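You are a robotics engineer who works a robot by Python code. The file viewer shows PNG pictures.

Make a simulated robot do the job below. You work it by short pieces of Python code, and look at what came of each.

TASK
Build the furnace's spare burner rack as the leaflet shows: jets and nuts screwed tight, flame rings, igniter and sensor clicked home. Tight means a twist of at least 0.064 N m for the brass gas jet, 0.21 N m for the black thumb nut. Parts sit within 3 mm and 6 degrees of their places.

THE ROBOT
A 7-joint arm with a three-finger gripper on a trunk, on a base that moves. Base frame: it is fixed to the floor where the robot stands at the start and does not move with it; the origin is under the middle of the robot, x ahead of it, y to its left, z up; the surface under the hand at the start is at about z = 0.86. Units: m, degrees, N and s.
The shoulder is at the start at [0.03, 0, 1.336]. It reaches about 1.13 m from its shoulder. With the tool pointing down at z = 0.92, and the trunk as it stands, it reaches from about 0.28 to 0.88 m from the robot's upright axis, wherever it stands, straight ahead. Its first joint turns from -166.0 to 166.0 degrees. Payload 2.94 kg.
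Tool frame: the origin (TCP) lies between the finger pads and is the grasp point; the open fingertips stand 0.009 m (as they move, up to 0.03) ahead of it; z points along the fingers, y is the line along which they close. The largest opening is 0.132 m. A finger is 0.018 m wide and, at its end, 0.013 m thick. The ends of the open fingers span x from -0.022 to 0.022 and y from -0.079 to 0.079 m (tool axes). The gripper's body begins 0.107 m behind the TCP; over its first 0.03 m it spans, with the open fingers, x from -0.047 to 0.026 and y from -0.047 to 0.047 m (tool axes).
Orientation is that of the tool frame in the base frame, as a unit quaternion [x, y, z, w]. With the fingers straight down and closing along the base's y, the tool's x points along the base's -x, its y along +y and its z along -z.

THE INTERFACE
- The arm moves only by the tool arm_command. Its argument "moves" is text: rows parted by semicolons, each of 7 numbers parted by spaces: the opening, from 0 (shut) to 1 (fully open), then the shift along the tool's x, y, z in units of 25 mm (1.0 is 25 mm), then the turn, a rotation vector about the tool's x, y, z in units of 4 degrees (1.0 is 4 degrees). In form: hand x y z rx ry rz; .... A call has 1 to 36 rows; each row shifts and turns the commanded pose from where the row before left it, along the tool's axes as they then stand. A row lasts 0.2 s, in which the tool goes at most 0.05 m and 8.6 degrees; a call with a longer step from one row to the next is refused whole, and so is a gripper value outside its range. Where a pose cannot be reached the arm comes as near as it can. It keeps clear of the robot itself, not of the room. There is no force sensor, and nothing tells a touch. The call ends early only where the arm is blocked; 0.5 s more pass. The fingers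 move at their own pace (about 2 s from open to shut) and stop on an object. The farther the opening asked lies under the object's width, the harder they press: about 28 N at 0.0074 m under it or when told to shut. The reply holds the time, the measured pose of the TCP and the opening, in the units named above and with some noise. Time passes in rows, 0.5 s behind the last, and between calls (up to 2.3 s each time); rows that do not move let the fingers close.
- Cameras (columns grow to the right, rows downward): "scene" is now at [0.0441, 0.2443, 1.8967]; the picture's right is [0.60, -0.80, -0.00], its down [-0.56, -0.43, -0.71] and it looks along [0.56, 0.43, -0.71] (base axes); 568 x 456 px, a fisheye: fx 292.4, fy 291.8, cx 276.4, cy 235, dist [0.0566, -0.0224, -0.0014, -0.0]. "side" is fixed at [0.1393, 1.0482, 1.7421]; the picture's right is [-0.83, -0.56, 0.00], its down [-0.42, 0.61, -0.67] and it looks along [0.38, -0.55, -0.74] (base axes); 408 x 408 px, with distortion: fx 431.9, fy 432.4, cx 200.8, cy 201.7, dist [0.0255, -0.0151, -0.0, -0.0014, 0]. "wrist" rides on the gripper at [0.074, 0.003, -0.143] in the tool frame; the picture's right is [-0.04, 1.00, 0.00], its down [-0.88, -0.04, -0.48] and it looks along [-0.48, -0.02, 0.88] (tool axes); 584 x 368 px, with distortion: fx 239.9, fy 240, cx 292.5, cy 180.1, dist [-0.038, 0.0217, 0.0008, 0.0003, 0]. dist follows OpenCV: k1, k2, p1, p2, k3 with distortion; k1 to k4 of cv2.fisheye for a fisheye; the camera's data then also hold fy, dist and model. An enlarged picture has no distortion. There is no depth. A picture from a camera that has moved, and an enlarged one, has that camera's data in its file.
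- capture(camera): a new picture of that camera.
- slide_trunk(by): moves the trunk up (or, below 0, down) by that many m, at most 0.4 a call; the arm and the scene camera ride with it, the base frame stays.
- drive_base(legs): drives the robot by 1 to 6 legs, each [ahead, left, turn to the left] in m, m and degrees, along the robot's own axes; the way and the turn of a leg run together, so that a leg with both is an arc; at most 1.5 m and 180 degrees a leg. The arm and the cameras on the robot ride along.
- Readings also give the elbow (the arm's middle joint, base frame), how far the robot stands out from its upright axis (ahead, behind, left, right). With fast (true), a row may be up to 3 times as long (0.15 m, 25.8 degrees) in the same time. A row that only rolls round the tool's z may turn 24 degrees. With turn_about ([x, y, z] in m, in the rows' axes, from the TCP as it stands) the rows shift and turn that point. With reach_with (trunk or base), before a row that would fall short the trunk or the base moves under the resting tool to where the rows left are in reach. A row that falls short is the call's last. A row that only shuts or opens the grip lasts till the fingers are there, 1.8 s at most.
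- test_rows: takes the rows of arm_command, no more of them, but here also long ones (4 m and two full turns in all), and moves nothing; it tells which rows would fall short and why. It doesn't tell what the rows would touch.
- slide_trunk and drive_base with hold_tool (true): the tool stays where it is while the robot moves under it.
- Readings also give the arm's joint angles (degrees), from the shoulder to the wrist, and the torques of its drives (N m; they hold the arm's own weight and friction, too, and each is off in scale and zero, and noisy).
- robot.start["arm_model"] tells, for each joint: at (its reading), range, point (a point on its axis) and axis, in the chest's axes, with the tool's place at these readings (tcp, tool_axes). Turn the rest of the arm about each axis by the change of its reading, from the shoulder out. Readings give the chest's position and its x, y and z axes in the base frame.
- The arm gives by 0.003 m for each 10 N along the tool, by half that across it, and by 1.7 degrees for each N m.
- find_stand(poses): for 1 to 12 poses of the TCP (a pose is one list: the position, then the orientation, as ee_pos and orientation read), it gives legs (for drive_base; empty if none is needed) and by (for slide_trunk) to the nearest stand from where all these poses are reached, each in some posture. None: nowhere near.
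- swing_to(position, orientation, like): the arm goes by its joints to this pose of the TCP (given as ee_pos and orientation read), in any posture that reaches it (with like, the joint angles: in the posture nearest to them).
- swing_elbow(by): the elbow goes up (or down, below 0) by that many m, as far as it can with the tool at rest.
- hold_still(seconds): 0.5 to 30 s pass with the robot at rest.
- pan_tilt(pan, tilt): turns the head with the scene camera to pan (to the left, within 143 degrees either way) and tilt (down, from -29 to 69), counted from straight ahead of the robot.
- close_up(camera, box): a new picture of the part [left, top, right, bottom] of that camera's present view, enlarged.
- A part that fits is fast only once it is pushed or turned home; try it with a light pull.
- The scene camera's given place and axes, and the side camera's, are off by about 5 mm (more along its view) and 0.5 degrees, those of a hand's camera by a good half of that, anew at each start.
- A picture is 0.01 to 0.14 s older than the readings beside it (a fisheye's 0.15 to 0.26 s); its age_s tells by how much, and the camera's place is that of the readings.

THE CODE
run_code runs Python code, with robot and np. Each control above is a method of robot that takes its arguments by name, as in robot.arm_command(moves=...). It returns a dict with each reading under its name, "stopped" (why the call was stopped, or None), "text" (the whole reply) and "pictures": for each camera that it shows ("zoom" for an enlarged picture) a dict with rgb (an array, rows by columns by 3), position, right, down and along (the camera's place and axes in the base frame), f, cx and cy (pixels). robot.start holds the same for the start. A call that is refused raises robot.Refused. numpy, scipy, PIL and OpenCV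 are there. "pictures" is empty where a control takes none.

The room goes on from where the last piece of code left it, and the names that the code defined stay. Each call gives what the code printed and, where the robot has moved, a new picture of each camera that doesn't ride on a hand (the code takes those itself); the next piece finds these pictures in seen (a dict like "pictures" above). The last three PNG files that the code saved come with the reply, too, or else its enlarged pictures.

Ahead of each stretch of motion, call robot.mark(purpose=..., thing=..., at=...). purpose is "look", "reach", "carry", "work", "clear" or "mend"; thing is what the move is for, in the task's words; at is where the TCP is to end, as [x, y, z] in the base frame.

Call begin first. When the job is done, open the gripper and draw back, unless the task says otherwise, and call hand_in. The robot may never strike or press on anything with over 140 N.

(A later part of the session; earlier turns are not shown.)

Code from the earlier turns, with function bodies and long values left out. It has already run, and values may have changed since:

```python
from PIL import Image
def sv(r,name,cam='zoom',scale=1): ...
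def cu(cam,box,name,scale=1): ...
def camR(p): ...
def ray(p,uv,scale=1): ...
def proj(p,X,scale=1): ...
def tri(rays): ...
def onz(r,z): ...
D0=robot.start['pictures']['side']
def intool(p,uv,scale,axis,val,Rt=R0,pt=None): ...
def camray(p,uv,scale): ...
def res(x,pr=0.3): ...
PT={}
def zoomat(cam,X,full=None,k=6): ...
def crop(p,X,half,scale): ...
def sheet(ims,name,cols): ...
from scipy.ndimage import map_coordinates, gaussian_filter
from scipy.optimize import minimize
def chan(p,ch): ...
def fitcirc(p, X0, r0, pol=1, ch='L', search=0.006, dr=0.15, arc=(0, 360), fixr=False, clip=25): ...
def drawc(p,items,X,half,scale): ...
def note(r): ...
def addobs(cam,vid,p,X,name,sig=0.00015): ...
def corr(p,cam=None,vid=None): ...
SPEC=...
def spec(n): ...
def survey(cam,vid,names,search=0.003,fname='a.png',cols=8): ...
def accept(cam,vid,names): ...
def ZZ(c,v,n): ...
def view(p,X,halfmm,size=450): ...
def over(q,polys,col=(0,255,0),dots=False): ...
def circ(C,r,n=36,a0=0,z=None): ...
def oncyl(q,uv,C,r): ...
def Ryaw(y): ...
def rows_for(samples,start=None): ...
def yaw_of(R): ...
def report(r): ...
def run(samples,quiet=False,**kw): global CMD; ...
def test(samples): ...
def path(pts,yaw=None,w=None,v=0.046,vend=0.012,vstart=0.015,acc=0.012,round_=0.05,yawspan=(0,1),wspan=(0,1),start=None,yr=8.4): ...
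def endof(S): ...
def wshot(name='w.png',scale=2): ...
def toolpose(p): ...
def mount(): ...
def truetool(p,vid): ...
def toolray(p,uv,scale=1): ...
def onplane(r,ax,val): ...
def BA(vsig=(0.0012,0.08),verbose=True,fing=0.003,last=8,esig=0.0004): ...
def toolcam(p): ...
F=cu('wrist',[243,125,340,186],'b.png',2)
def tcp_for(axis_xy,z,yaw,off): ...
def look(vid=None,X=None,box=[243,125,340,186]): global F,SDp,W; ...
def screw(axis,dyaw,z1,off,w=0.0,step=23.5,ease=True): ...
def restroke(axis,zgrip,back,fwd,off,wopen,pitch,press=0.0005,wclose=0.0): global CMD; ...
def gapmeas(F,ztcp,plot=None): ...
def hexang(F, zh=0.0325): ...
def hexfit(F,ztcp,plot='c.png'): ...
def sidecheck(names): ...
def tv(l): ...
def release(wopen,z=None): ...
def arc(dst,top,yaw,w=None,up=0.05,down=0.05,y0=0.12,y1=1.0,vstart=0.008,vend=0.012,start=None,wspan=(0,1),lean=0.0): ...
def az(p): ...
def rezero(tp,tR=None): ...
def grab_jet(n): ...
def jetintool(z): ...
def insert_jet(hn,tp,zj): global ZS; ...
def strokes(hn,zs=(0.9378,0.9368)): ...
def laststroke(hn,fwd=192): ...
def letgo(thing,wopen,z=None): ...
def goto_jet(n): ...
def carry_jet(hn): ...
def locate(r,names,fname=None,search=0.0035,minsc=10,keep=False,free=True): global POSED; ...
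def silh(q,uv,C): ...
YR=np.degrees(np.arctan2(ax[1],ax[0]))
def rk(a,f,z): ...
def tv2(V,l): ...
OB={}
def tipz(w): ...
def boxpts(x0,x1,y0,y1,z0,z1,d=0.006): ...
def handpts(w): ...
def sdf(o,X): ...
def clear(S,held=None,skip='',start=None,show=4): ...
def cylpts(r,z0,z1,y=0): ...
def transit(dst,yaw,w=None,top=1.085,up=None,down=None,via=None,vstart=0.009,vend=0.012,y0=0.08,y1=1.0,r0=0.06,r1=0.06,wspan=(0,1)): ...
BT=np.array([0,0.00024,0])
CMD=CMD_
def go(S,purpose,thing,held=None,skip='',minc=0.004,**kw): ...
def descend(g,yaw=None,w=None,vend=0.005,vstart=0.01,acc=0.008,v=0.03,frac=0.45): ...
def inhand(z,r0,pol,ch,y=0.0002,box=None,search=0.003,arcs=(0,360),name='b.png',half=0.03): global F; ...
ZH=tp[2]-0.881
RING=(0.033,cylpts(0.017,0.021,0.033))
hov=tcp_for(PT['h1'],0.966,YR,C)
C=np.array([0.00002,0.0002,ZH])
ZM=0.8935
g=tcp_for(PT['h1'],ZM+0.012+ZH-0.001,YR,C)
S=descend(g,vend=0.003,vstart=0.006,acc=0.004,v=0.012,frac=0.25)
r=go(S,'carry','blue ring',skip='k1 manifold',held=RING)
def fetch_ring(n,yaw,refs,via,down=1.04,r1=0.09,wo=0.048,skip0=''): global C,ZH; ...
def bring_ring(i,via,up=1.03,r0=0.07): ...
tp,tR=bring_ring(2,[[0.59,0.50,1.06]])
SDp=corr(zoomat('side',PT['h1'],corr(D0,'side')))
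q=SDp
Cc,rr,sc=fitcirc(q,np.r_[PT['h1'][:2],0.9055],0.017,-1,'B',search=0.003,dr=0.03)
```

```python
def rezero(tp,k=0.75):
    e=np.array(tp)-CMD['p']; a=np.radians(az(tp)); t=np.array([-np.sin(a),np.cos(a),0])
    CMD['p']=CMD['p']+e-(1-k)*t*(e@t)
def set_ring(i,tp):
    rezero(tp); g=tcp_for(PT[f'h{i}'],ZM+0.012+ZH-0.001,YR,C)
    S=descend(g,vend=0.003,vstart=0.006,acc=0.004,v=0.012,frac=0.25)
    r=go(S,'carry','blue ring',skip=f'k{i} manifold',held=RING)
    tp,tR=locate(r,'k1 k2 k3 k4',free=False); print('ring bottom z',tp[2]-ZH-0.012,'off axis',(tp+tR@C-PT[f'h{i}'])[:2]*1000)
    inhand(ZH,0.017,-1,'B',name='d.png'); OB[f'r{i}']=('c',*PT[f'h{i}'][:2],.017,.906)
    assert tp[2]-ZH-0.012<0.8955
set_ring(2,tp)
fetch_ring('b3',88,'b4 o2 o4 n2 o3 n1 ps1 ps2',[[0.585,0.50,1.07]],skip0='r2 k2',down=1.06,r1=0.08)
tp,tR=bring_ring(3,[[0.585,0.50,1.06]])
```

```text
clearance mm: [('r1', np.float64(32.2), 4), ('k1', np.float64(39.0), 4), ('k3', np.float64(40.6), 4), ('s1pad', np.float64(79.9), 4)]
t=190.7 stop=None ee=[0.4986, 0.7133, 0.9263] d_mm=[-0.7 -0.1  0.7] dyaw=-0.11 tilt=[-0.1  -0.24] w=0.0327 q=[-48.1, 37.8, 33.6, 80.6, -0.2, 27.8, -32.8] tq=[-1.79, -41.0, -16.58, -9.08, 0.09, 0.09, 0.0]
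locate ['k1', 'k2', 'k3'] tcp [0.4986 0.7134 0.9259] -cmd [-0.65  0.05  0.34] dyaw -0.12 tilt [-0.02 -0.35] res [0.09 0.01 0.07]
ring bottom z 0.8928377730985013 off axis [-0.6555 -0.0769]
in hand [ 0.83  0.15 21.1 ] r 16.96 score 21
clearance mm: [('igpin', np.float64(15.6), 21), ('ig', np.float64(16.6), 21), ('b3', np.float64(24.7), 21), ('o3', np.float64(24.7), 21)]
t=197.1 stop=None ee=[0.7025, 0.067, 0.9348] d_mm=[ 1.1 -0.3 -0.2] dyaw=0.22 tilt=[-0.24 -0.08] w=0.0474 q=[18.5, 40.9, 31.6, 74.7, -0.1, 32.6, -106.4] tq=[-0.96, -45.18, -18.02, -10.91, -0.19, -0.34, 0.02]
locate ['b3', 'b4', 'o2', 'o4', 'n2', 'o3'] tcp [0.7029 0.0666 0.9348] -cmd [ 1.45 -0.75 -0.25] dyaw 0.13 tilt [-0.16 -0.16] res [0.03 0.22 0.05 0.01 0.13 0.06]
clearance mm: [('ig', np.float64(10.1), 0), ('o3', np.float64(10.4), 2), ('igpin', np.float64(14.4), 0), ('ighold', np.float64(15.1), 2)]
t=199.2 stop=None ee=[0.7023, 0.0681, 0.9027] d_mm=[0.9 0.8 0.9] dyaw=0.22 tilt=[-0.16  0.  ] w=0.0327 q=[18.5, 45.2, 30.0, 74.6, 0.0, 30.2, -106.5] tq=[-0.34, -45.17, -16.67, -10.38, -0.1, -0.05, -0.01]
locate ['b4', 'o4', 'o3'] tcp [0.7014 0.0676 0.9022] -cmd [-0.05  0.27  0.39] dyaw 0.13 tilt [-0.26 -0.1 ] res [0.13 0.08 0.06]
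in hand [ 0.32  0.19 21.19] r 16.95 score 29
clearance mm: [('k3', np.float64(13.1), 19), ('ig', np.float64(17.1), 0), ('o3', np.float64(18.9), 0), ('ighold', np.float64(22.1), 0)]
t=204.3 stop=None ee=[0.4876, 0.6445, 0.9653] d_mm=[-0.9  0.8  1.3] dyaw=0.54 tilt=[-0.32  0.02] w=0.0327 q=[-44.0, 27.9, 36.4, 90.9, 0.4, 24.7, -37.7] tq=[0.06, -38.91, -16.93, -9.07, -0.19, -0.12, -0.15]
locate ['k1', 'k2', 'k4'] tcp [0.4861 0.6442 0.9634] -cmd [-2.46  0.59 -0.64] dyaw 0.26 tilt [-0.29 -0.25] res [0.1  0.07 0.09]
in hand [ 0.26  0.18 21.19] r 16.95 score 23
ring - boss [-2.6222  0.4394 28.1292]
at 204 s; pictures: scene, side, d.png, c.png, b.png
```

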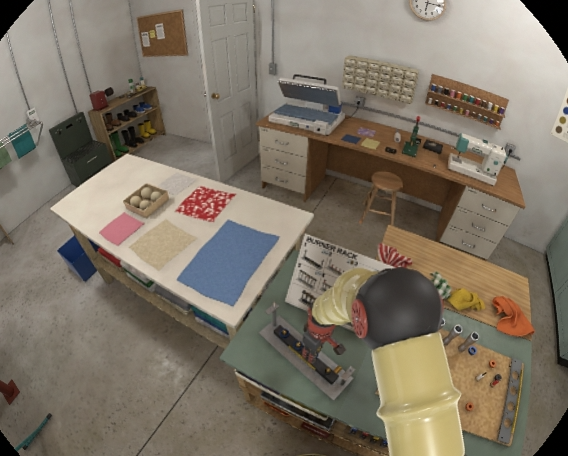

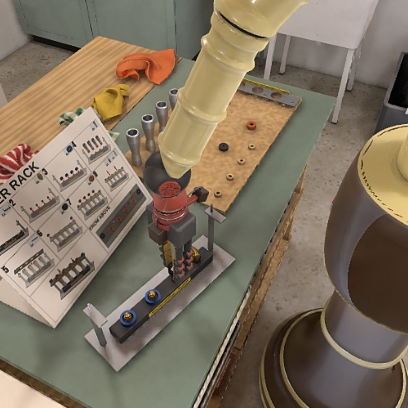

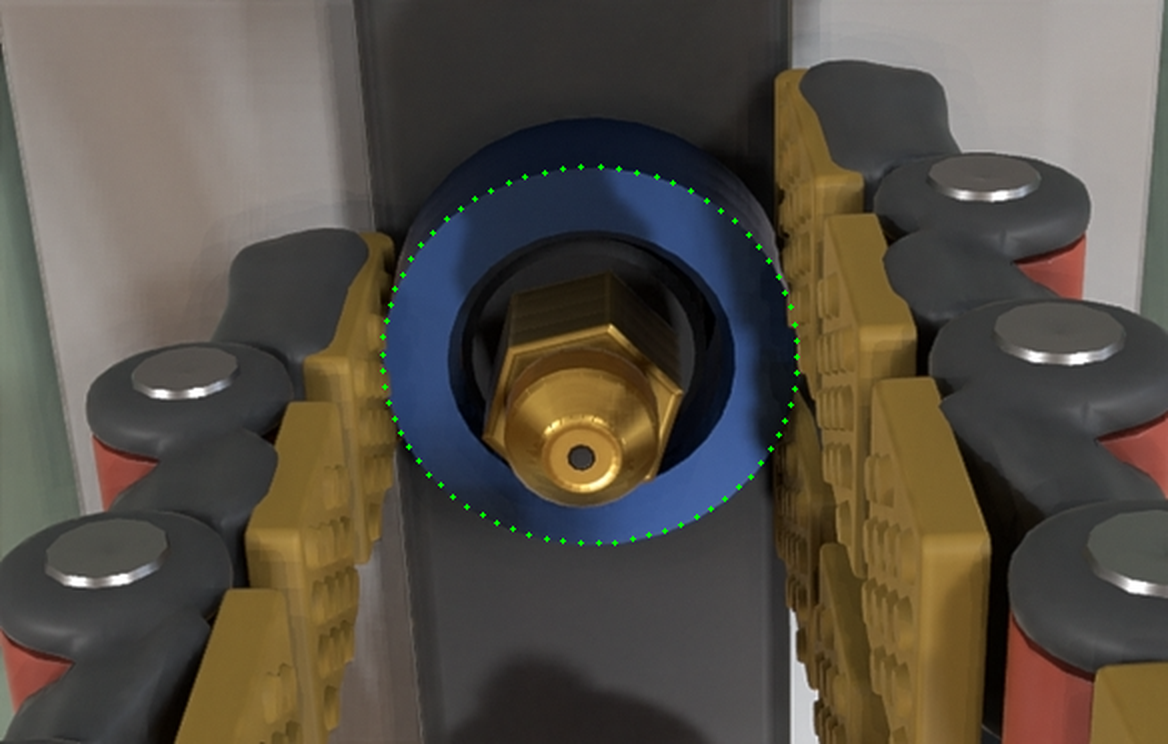

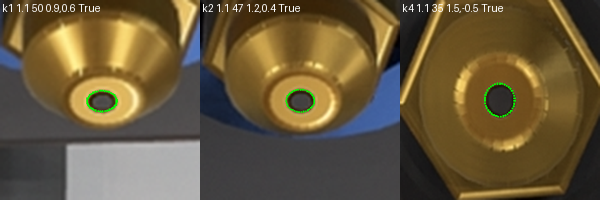

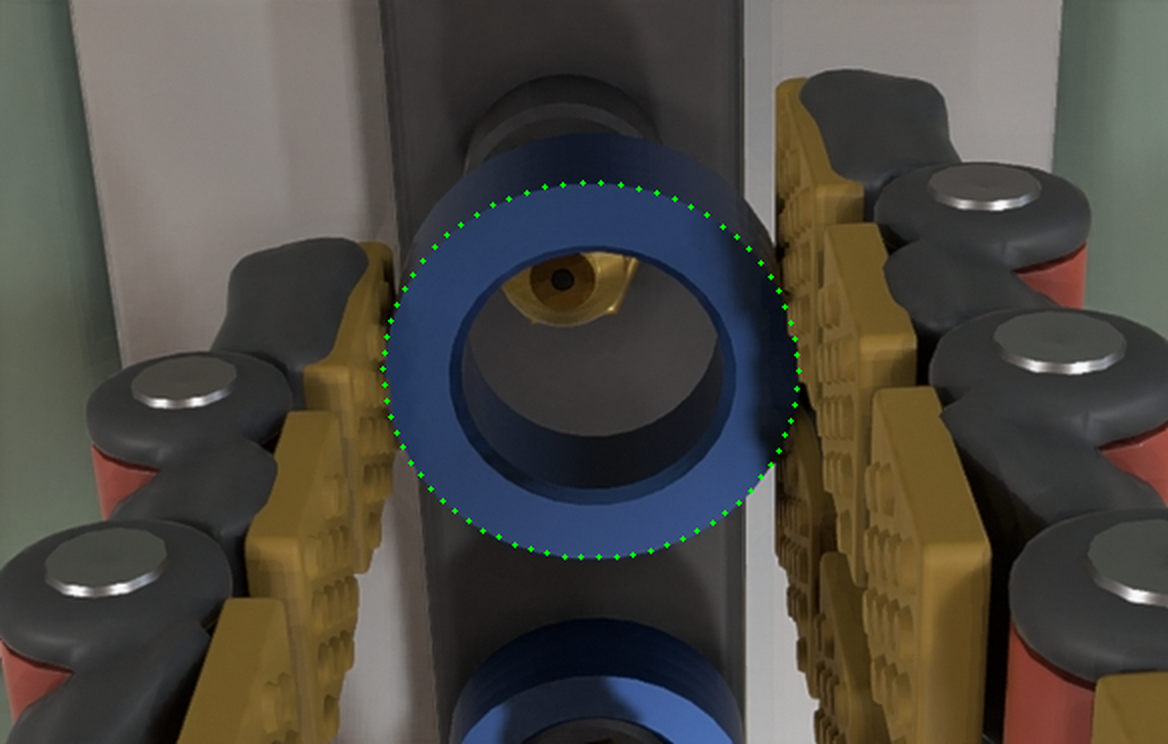

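```python
set_ring(3,tp)
fetch_ring('b4',105,'o4 n2 o3 ps1 ps2 pB',[[0.60,0.50,1.075]],skip0='r3 k3',down=1.09,r1=0.06)
```

```text
clearance mm: [('r2', np.float64(32.6), 4), ('s2', np.float64(34.1), 4), ('k2', np.float64(39.5), 4), ('k4', np.float64(40.1), 4)]
t=205.7 stop=None ee=[0.4899, 0.6438, 0.9271] d_mm=[1.4 0.1 1.4] dyaw=0.37 tilt=[-0.41 -0.05] w=0.0327 q=[-43.7, 31.9, 37.5, 88.4, 0.3, 22.1, -37.9] tq=[-1.99, -37.81, -15.06, -8.63, 0.03, -0.32, -0.18]
locate ['k1', 'k2', 'k3', 'k4'] tcp [0.4884 0.643  0.926 ] -cmd [-0.09 -0.64  0.32] dyaw 0.25 tilt [-0.26 -0.2 ] res [0.09 0.05 0.05 0.06]
ring bottom z 0.8928247800205675 off axis [-0.1876 -0.7177]
in hand [ 0.27  0.19 21.19] r 16.98 score 22
clearance mm: [('t4', np.float64(14.7), 20), ('b4', np.float64(24.7), 22), ('r2', np.float64(36.3), 0), ('s2', np.float64(37.0), 0)]
t=212.6 stop=None ee=[0.8682, 0.104, 0.9353] d_mm=[2.6 1.8 0.3] dyaw=0.27 tilt=[ 0.09 -0.07] w=0.0475 q=[12.2, 63.7, 16.1, 48.6, 0.2, 51.2, -117.4] tq=[-0.35, -55.98, -20.42, -13.66, -0.22, -0.33, 0.1]
locate ['b4', 'o4', 'o3'] tcp [0.8675 0.1035 0.9351] -cmd [1.92 1.31 0.09] dyaw 0.25 tilt [ 0.07 -0.02] res [0.15 0.11 0.04]
clearance mm: [('t4', np.float64(12.0), 3), ('o4', np.float64(57.9), 3), ('ighold', np.float64(61.2), 2), ('t3', np.float64(63.3), 2)]
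t=214.5 stop=None ee=[0.8656, 0.1028, 0.9031] d_mm=[-0.   0.6  1.3] dyaw=0.28 tilt=[-0.18  0.14] w=0.0327 q=[12.3, 66.9, 16.1, 46.7, 0.2, 50.0, -117.5] tq=[-1.24, -55.19, -20.57, -14.25, -0.14, -0.11, 0.0]
locate ['o4'] tcp [0.8653 0.1026 0.9024] -cmd [-0.33  0.41  0.59] dyaw 0.27 tilt [-0.09  0.02] res [0.01]
in hand [-0.32  0.08 21.39] r 16.96 score 24
at 215 s; pictures: scene, side, d.png, c.png, b.png
```

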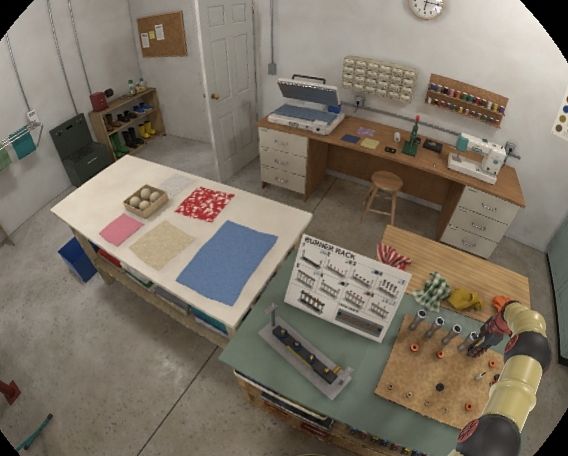

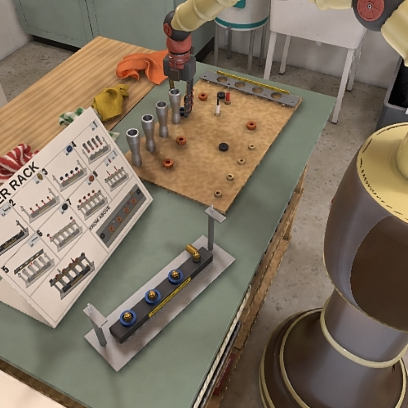

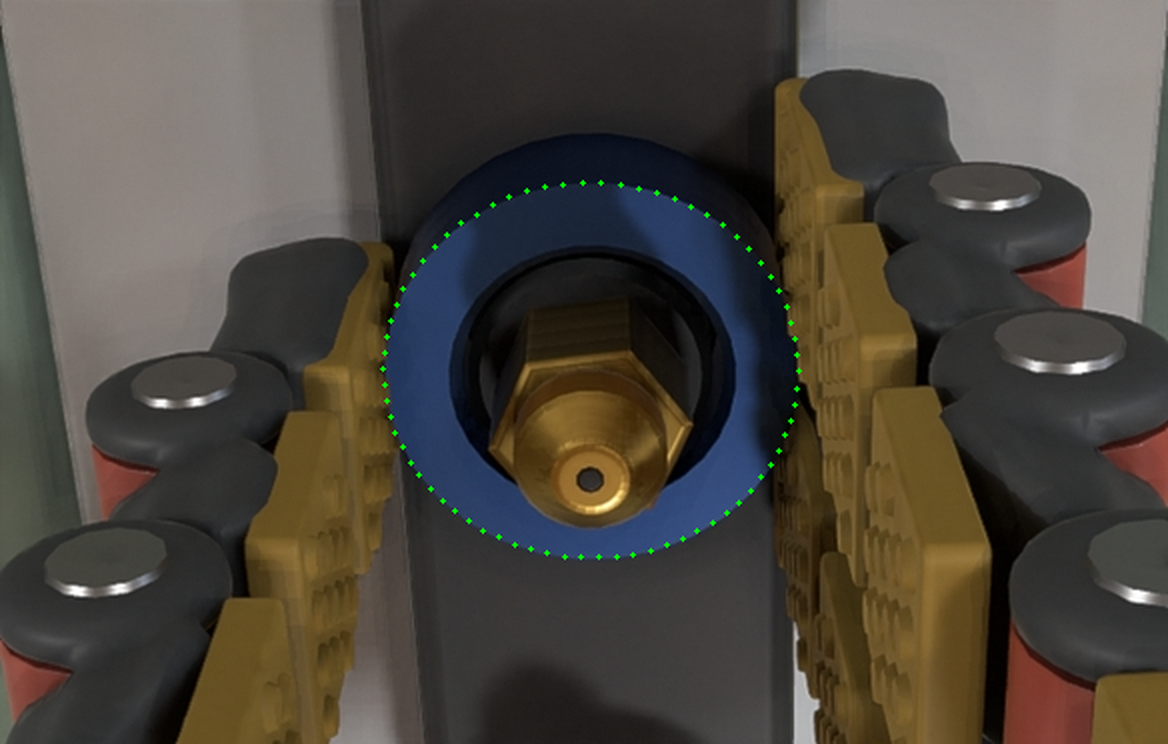

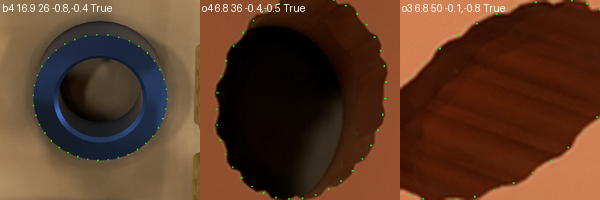

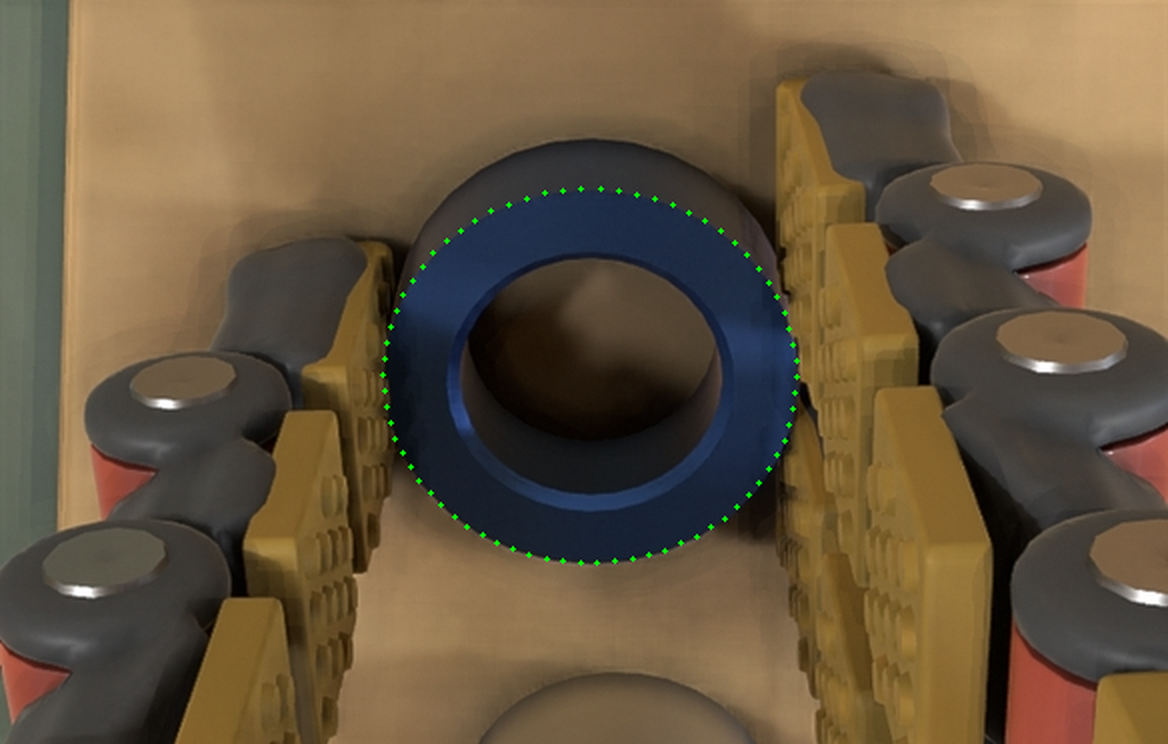

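```python
tp,tR=bring_ring(4,[[0.60,0.47,1.09]],up=1.09,r0=0.055)
```

```text
clearance mm: [('t4', np.float64(11.0), 2), ('k4', np.float64(13.2), 21), ('s2pad', np.float64(27.2), 19), ('s2', np.float64(29.8), 17)]
t=220.1 stop=None ee=[0.476, 0.5733, 0.9651] d_mm=[-1.6 -0.6  1.1] dyaw=0.37 tilt=[0. 0.] w=0.0327 q=[-38.9, 21.8, 40.7, 97.7, 0.3, 19.6, -42.8] tq=[0.04, -34.59, -15.22, -8.1, 0.04, -0.13, -0.1]
locate ['k2', 'k3'] tcp [0.4751 0.5735 0.964 ] -cmd [-2.57 -0.4  -0.01] dyaw 0.25 tilt [-0.09 -0.02] res [0.04 0.05]
in hand [-0.35  0.07 21.39] r 16.98 score 22
ring - boss [-2.6291 -0.4159 28.5568]
at 220 s; pictures: scene, side, c.png, b.png
```

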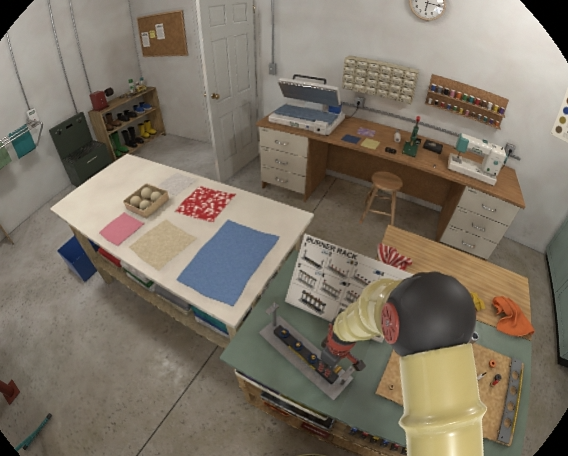

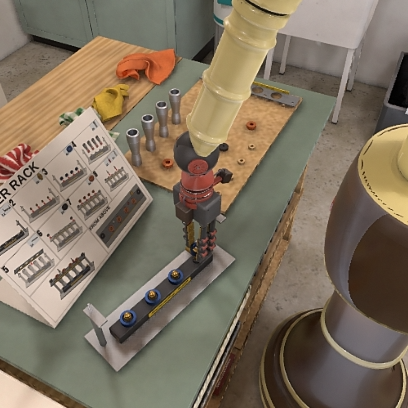

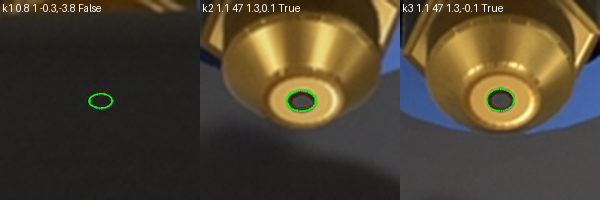

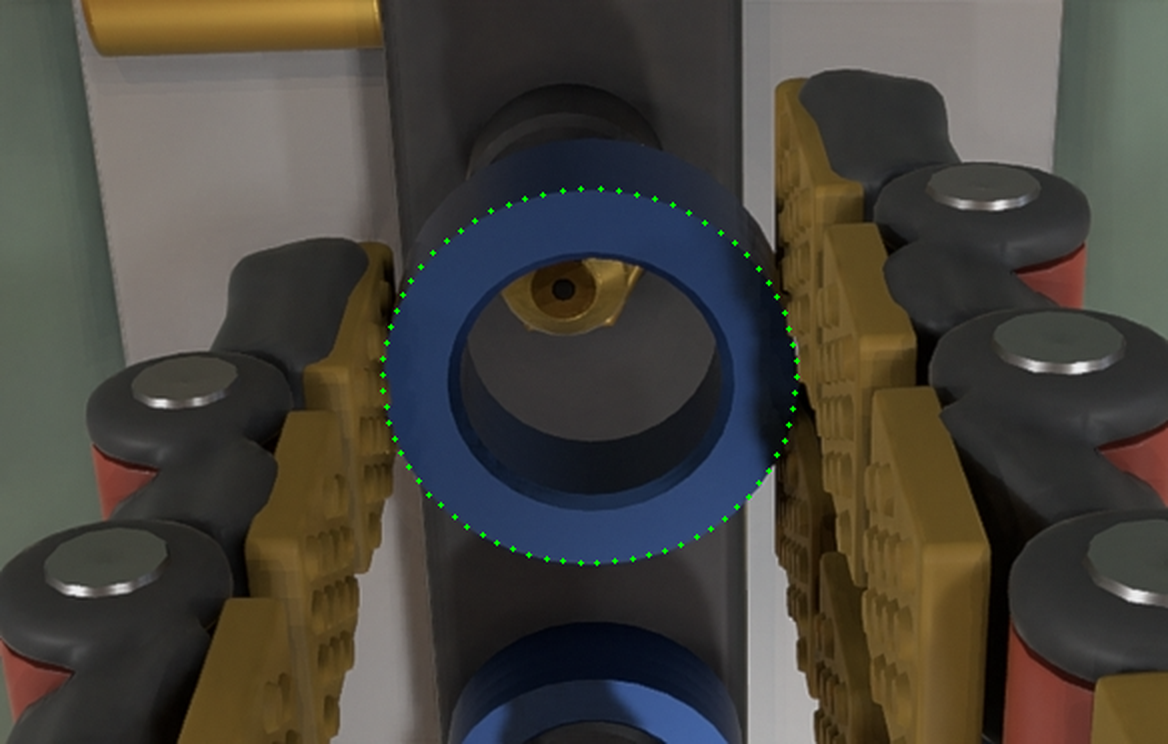

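```python
CMD['yaw']+=0.15
set_ring(4,tp)
SPEC['t']=(0.0135,1,'L')
YB=95.5
def fetch_tube(n,refs,via,up,thing0,skip0='',down=1.09,wo=0.054,r0=0.055,r1=0.07):
    global ZH,C,r
    letgo(thing0,wo if thing0!='blue ring' else 0.048)
    S=transit(tcp_for(PT[n],1.028,YB,BT),YB,wo,up=up,down=down,via=via,r1=r1,r0=r0,wspan=(0.3,1))
    r=go(S,'reach','burner tube',skip='manifold '+skip0)
    tp,tR=locate(r,refs,'c.png'); 
    p=POSED(zoomat('wrist',PT[n],POSED(wshot(None)),k=3.2)); Cc,rr,sc=fitcirc(p,PT[n],0.0135,1,'L',search=0.002,dr=0.03); print('tube seen',(Cc-PT[n])*1000,rr,sc)
    rezero(tp)
    g=tcp_for(PT[n],0.9895,YB,BT)
    r=go(descend(g)+[(g,YB,0.0)],'reach','burner tube',skip=n,minc=0.003,held=(0.038,np.zeros((0,3))))
    assert 0.035<r['width']<0.039
    tp,tR=locate(r,refs); ZH=tp[2]-0.9832
    C=inhand(ZH,0.0135,1,'L',half=0.042); del OB[n]
fetch_tube('t1','t2 t3 o1 o2 n1 o3',[[0.62,0.45,1.09]],1.09,'blue ring','r4 k4')
```

```text
clearance mm: [('s2', np.float64(19.2), 4), ('s2pad', np.float64(27.3), 0), ('r3', np.float64(33.3), 4), ('s2post', np.float64(38.7), 0)]
t=221.3 stop=None ee=[0.4797, 0.5745, 0.9269] d_mm=[2.1 0.6 1. ] dyaw=0.22 tilt=[0. 0.] w=0.0327 q=[-38.8, 26.2, 42.0, 94.8, 0.4, 16.7, -42.9] tq=[0.3, -37.25, -15.22, -7.44, -0.12, -0.25, 0.0]
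locate ['k2', 'k3', 'k4'] tcp [0.4776 0.5744 0.9261] -cmd [-0.    0.56  0.19] dyaw 0.19 tilt [-0.21 -0.05] res [0.1  0.05 0.14]
ring bottom z 0.8926941469290846 off axis [-0.0821  0.5357]
in hand [-0.4   0.06 21.39] r 16.97 score 24
clearance mm: [('t1', np.float64(16.1), 15), ('s2', np.float64(23.7), 0), ('s2pad', np.float64(27.3), 3), ('r3', np.float64(37.0), 0)]
t=226.0 stop=None ee=[0.8317, 0.3753, 1.0288] d_mm=[ 1.5 -0.3  0.8] dyaw=0.09 tilt=[-0.08  0.08] w=0.0535 q=[-8.2, 47.0, 21.3, 61.0, 0.1, 50.4, -87.5] tq=[-0.83, -50.58, -19.91, -13.56, -0.13, -0.18, 0.05]
locate ['t2', 'o1'] tcp [0.8312 0.3748 1.0285] -cmd [ 0.96 -0.87  0.52] dyaw 0.27 tilt [-0.1  -0.08] res [0.07 0.07]
tube seen [-0.0068  0.0552  0.    ] 0.013456162941239209 26.741010900545884
clearance mm: [('t2', np.float64(34.4), 3), ('leaflet', np.float64(54.7), 3), ('o1', np.float64(81.6), 2), ('t3', np.float64(107.4), 3)]
t=228.5 stop=None ee=[0.8305, 0.3755, 0.989] d_mm=[ 0.3 -0.1 -0.5] dyaw=0.18 tilt=[-0.48 -0.19] w=0.037 q=[-8.3, 51.0, 19.7, 61.6, 0.0, 47.6, -87.2] tq=[-0.97, -51.6, -20.95, -14.03, -0.18, -0.18, 0.05]
locate ['t2', 'o1'] tcp [0.8297 0.3756 0.9893] -cmd [-0.48 -0.   -0.16] dyaw 0.24 tilt [-0.25 -0.19] res [0.03 0.04]
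in hand [0.08 0.36 6.14] r 13.49 score 24
at 229 s; pictures: scene, side, d.png, c.png, b.png
```

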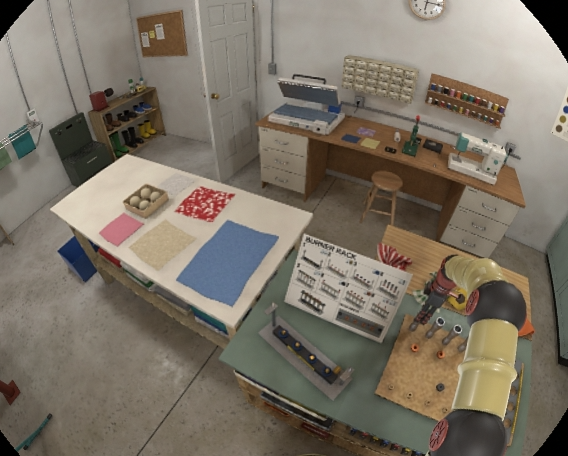

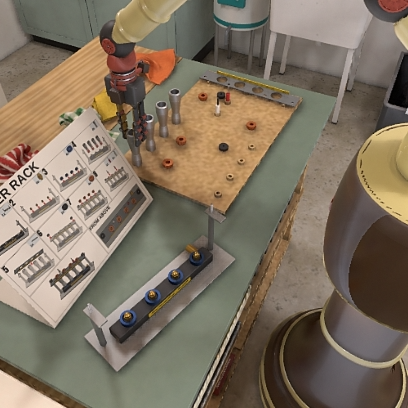

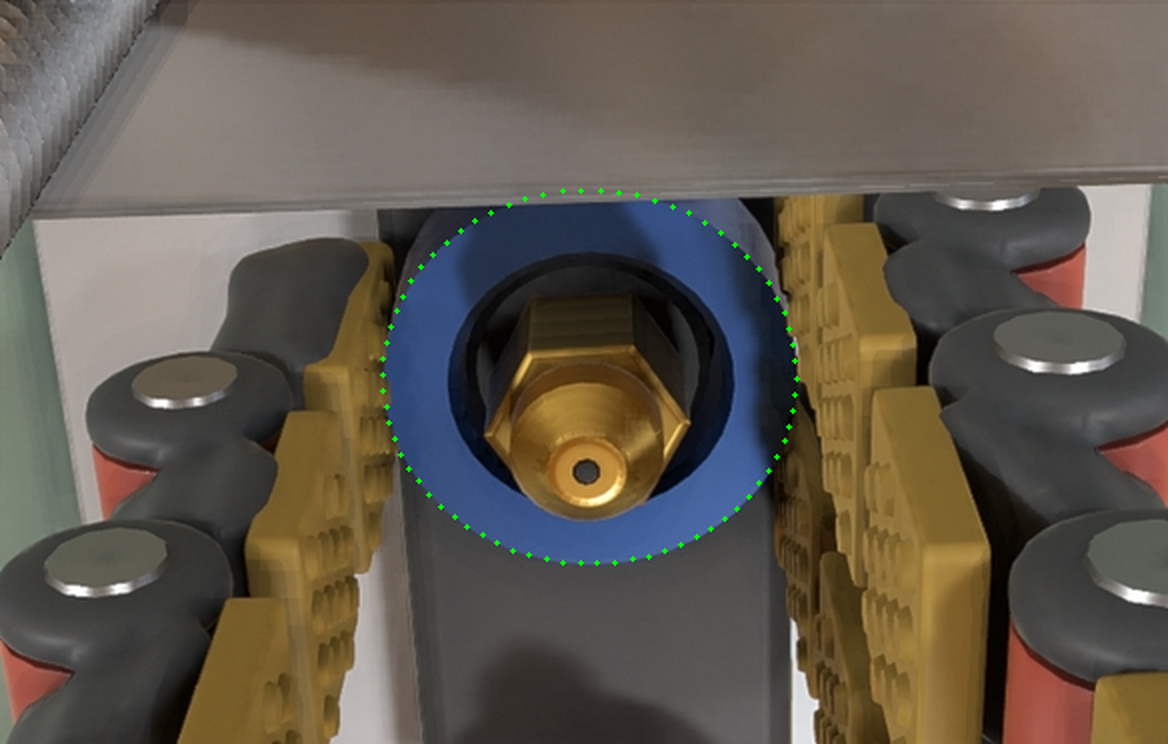

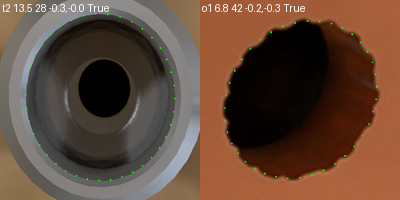

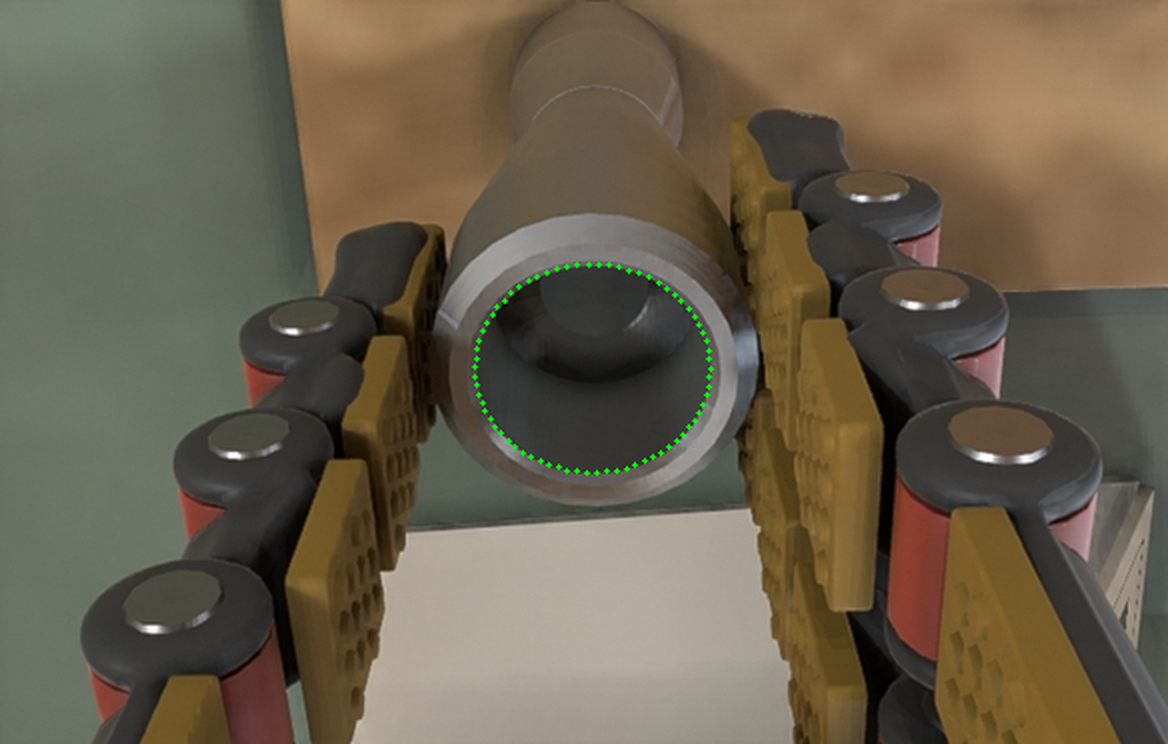

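```python
def tubepts(zh): return (0.037,np.vstack([cylpts(0.019,zh,zh+0.026),cylpts(0.017,zh+0.026,zh+0.05),cylpts(0.015,zh+0.05,zh+0.1142)]))
def footfit(name='b.png'):
    """tube's foot in the tool frame, from the outline of its lower cylinder"""
    global FF
    zb=ZH+0.1142; W=robot.capture(camera='wrist')['pictures']['wrist']; u,v=proj(toolcam(W),[0,0,zb-0.012])[0]
    FF=robot.close_up(camera='wrist',box=[int(u-48),int(v-31),int(u+49),int(v+30)])['pictures']['zoom']; q=toolcam(FF)
    g=gaussian_filter(FF['rgb'].astype(float),(0.7,0.7,0))
    th=np.radians(np.linspace(-75,75,40)); U=np.c_[np.cos(th),np.sin(th),0*th]
    def sc(x,y,r=0.015):
        a=proj(q,np.array([x,y,zb])+U*(r+.00025)); b=proj(q,np.array([x,y,zb])+U*(r-.00025))
        d=np.sqrt(sum((map_coordinates(g[...,c],a[:,::-1].T,order=1)-map_coordinates(g[...,c],b[:,::-1].T,order=1))**2 for c in range(3)))
        return np.tanh(d/25).mean()
    G=np.arange(-0.004,0.00401,0.0001); Sc=np.array([[sc(x,y) for y in G[::2]] for x in G]); i,j=np.unravel_index(Sc.argmax(),Sc.shape)
    s=minimize(lambda x:-sc(x[0]*1e-3,x[1]*1e-3),[G[i]*1e3,G[::2][j]*1e3],method='Nelder-Mead',options=dict(initial_simplex=np.array([[0,0],[.1,0],[0,.1]])+[G[i]*1e3,G[::2][j]*1e3]))
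    Cf=np.r_[s.x*1e-3,zb]; over(q,[Cf+U*0.015],dots=True).resize((1168,744),Image.LANCZOS).save(name); print('foot in hand',(Cf*1e3).round(2),'score %.2f'%-s.fun); return Cf
def bring_tube(i,via,up=1.08,down=1.11,r0=0.05,r1=0.05):
    global CF,r
    hov=tcp_for(PT[f'h{i}'],0.937+ZH+0.1142,YR,C)
    S=transit(hov,YR,0.0,up=up,down=down,via=via,r0=r0,r1=r1,vend=0.008)
    r=go(S,'carry','burner tube',tubepts(ZH),minc=0.012)
    tp,tR=locate(r,'k1 k2 k3 k4','c.png')
    CF=footfit(); print('foot - jet',(tp+tR@CF-PT[f'k{i}'])*1000)
    SDp=corr(zoomat('side',PT[f'k{i}']+[0,0,.02],corr(D0,'side'))); over(SDp,[circ(tp+tR@CF,0.015)],dots=True).resize((816,816),Image.LANCZOS).save('a.png')
    return tp,tR
tp,tR=bring_tube(1,[[0.63,0.41,1.10],[0.585,0.62,1.11]])
```

```text
clearance mm: [('k1', np.float64(17.3), 17), ('r1', np.float64(31.0), 17), ('t2', np.float64(34.3), 0), ('s1pad', np.float64(36.4), 17)]
t=232.5 stop=None ee=[0.5086, 0.7825, 1.059] d_mm=[-1.6  0.7  1.7] dyaw=0.30 tilt=[-0.01 -0.16] w=0.037 q=[-51.4, 33.3, 25.6, 77.5, -0.2, 43.3, -29.8] tq=[-0.52, -43.74, -19.29, -13.86, 0.01, -0.07, -0.1]
locate ['k2'] tcp [0.5088 0.7824 1.0584] -cmd [-1.33  0.61  1.02] dyaw 0.38 tilt [ 0.03 -0.34] res [0.02]
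foot in hand [ -0.26   0.17 120.34] score 0.96
foot - jet [-1.0341  0.2097 16.9728]
at 233 s; pictures: scene, side, c.png, b.png, a.png
```

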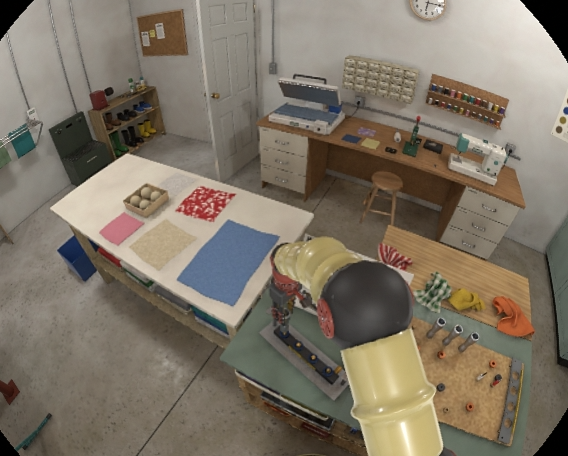

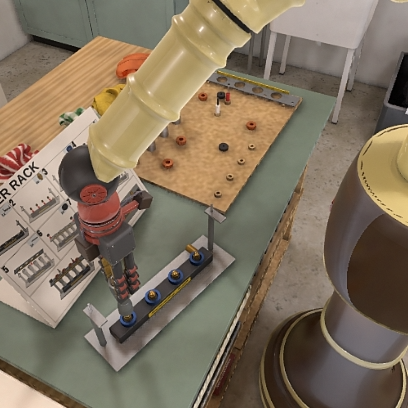

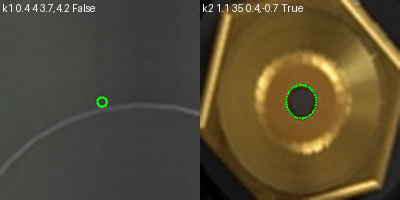

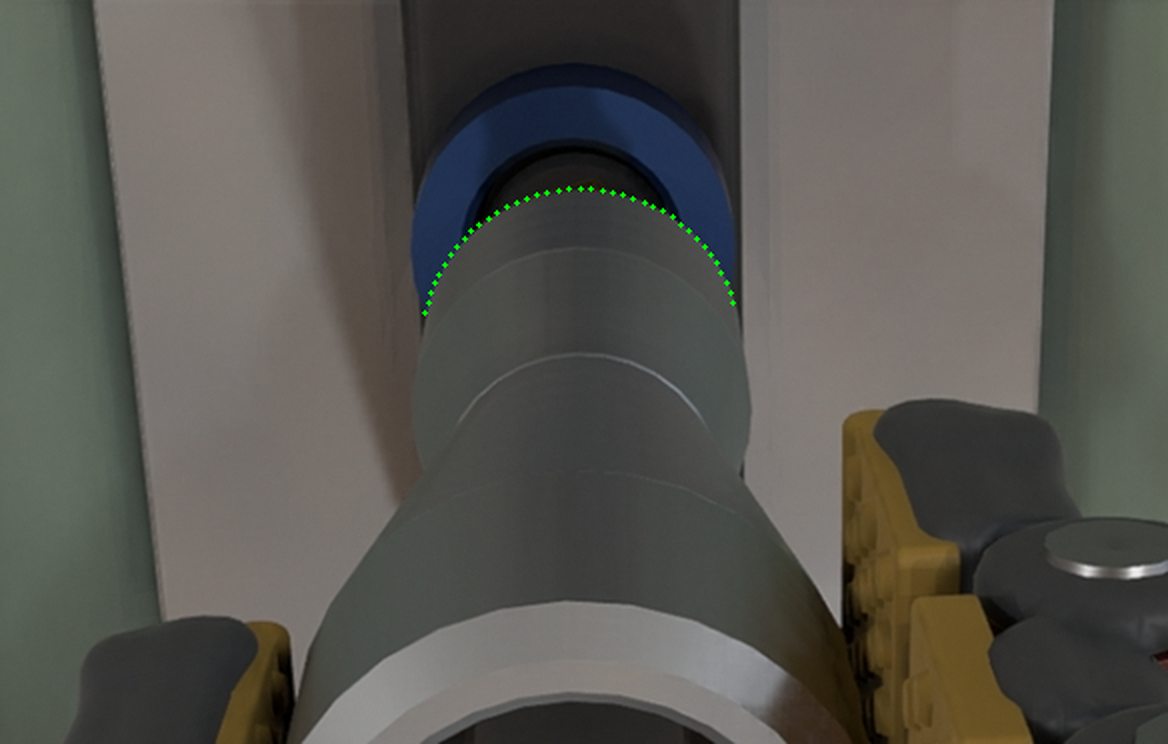

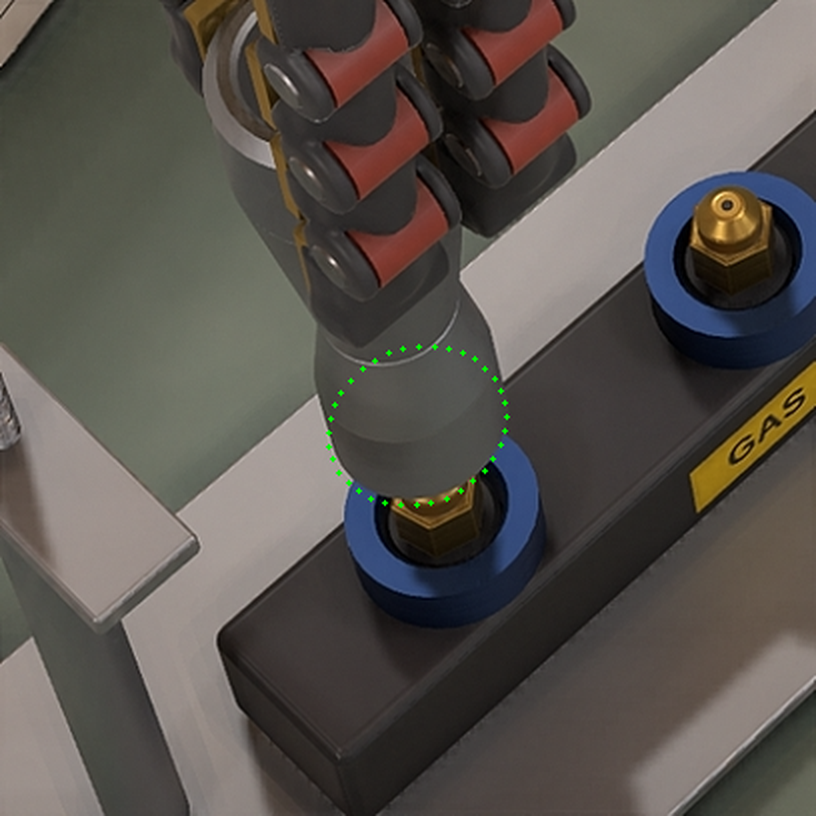

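```python
SDp=corr(zoomat('side',PT['k1']+[0,0,.02],corr(D0,'side'))); print('k2 predicted px',proj(SDp,PT['k2'],2))
def set_tube(i,tp,tR):
    global r
    rezero(tp); off=Ryaw(CMD['yaw']).T@(tR@CF)
    g=tcp_for(PT[f'h{i}'],0.905+ZH+0.1142-0.0012,YR,off)
    S=descend(g,vend=0.002,vstart=0.005,acc=0.003,v=0.01,frac=0.3)
    r=go(S,'carry','burner tube',skip=f'k{i} r{i} manifold',held=tubepts(ZH))
    tp,tR=locate(r,'k1 k2 k3 k4',free=False); Cf=footfit(); Ct=inhand(ZH,0.0135,1,'L',half=0.042,name='d.png')
    print('foot z %.4f'%(tp[2]-ZH-0.1142),'foot off',(tp+tR@Cf-PT[f'h{i}'])[:2]*1000,'top off',(tp+tR@Ct-PT[f'h{i}'])[:2]*1000)
    SDp=corr(zoomat('side',PT[f'k{i}']+[0,0,.02],corr(D0,'side'))); over(SDp,[circ(PT[f'h{i}'],0.015,z=0.905)],dots=True).resize((816,816),Image.LANCZOS).save('a.png')
    OB[f'T{i}']=('c',*PT[f'h{i}'][:2],.019,1.020)
    return tp,tR
tp,tR=set_tube(1,tp,tR)
```

```text
k2 predicted px [[726.6366 208.8281]]
clearance mm: [('s1pad', np.float64(30.4), 4), ('s1post', np.float64(37.2), 2), ('r2', np.float64(38.4), 4), ('s1', np.float64(42.2), 2)]
t=234.0 stop=None ee=[0.5092, 0.7823, 1.0264] d_mm=[-0.7  0.1  2.3] dyaw=0.37 tilt=[0. 0.] w=0.037 q=[-51.3, 36.1, 26.6, 76.4, 0.0, 40.6, -30.1] tq=[0.4, -42.31, -18.03, -12.14, -0.19, 0.09, -0.01]
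locate ['k2'] tcp [0.5095 0.7824 1.0254] -cmd [-0.34  0.25  1.3 ] dyaw 0.34 tilt [-0.03 -0.17] res [0.02]
foot in hand [ -0.29   0.25 120.34] score 0.89
in hand [0.07 0.37 6.14] r 13.49 score 27
foot z 0.9051 foot off [-0.521   0.6469] top off [-0.6386  0.6488]
at 234 s; pictures: scene, side, b.png, d.png, a.png
```

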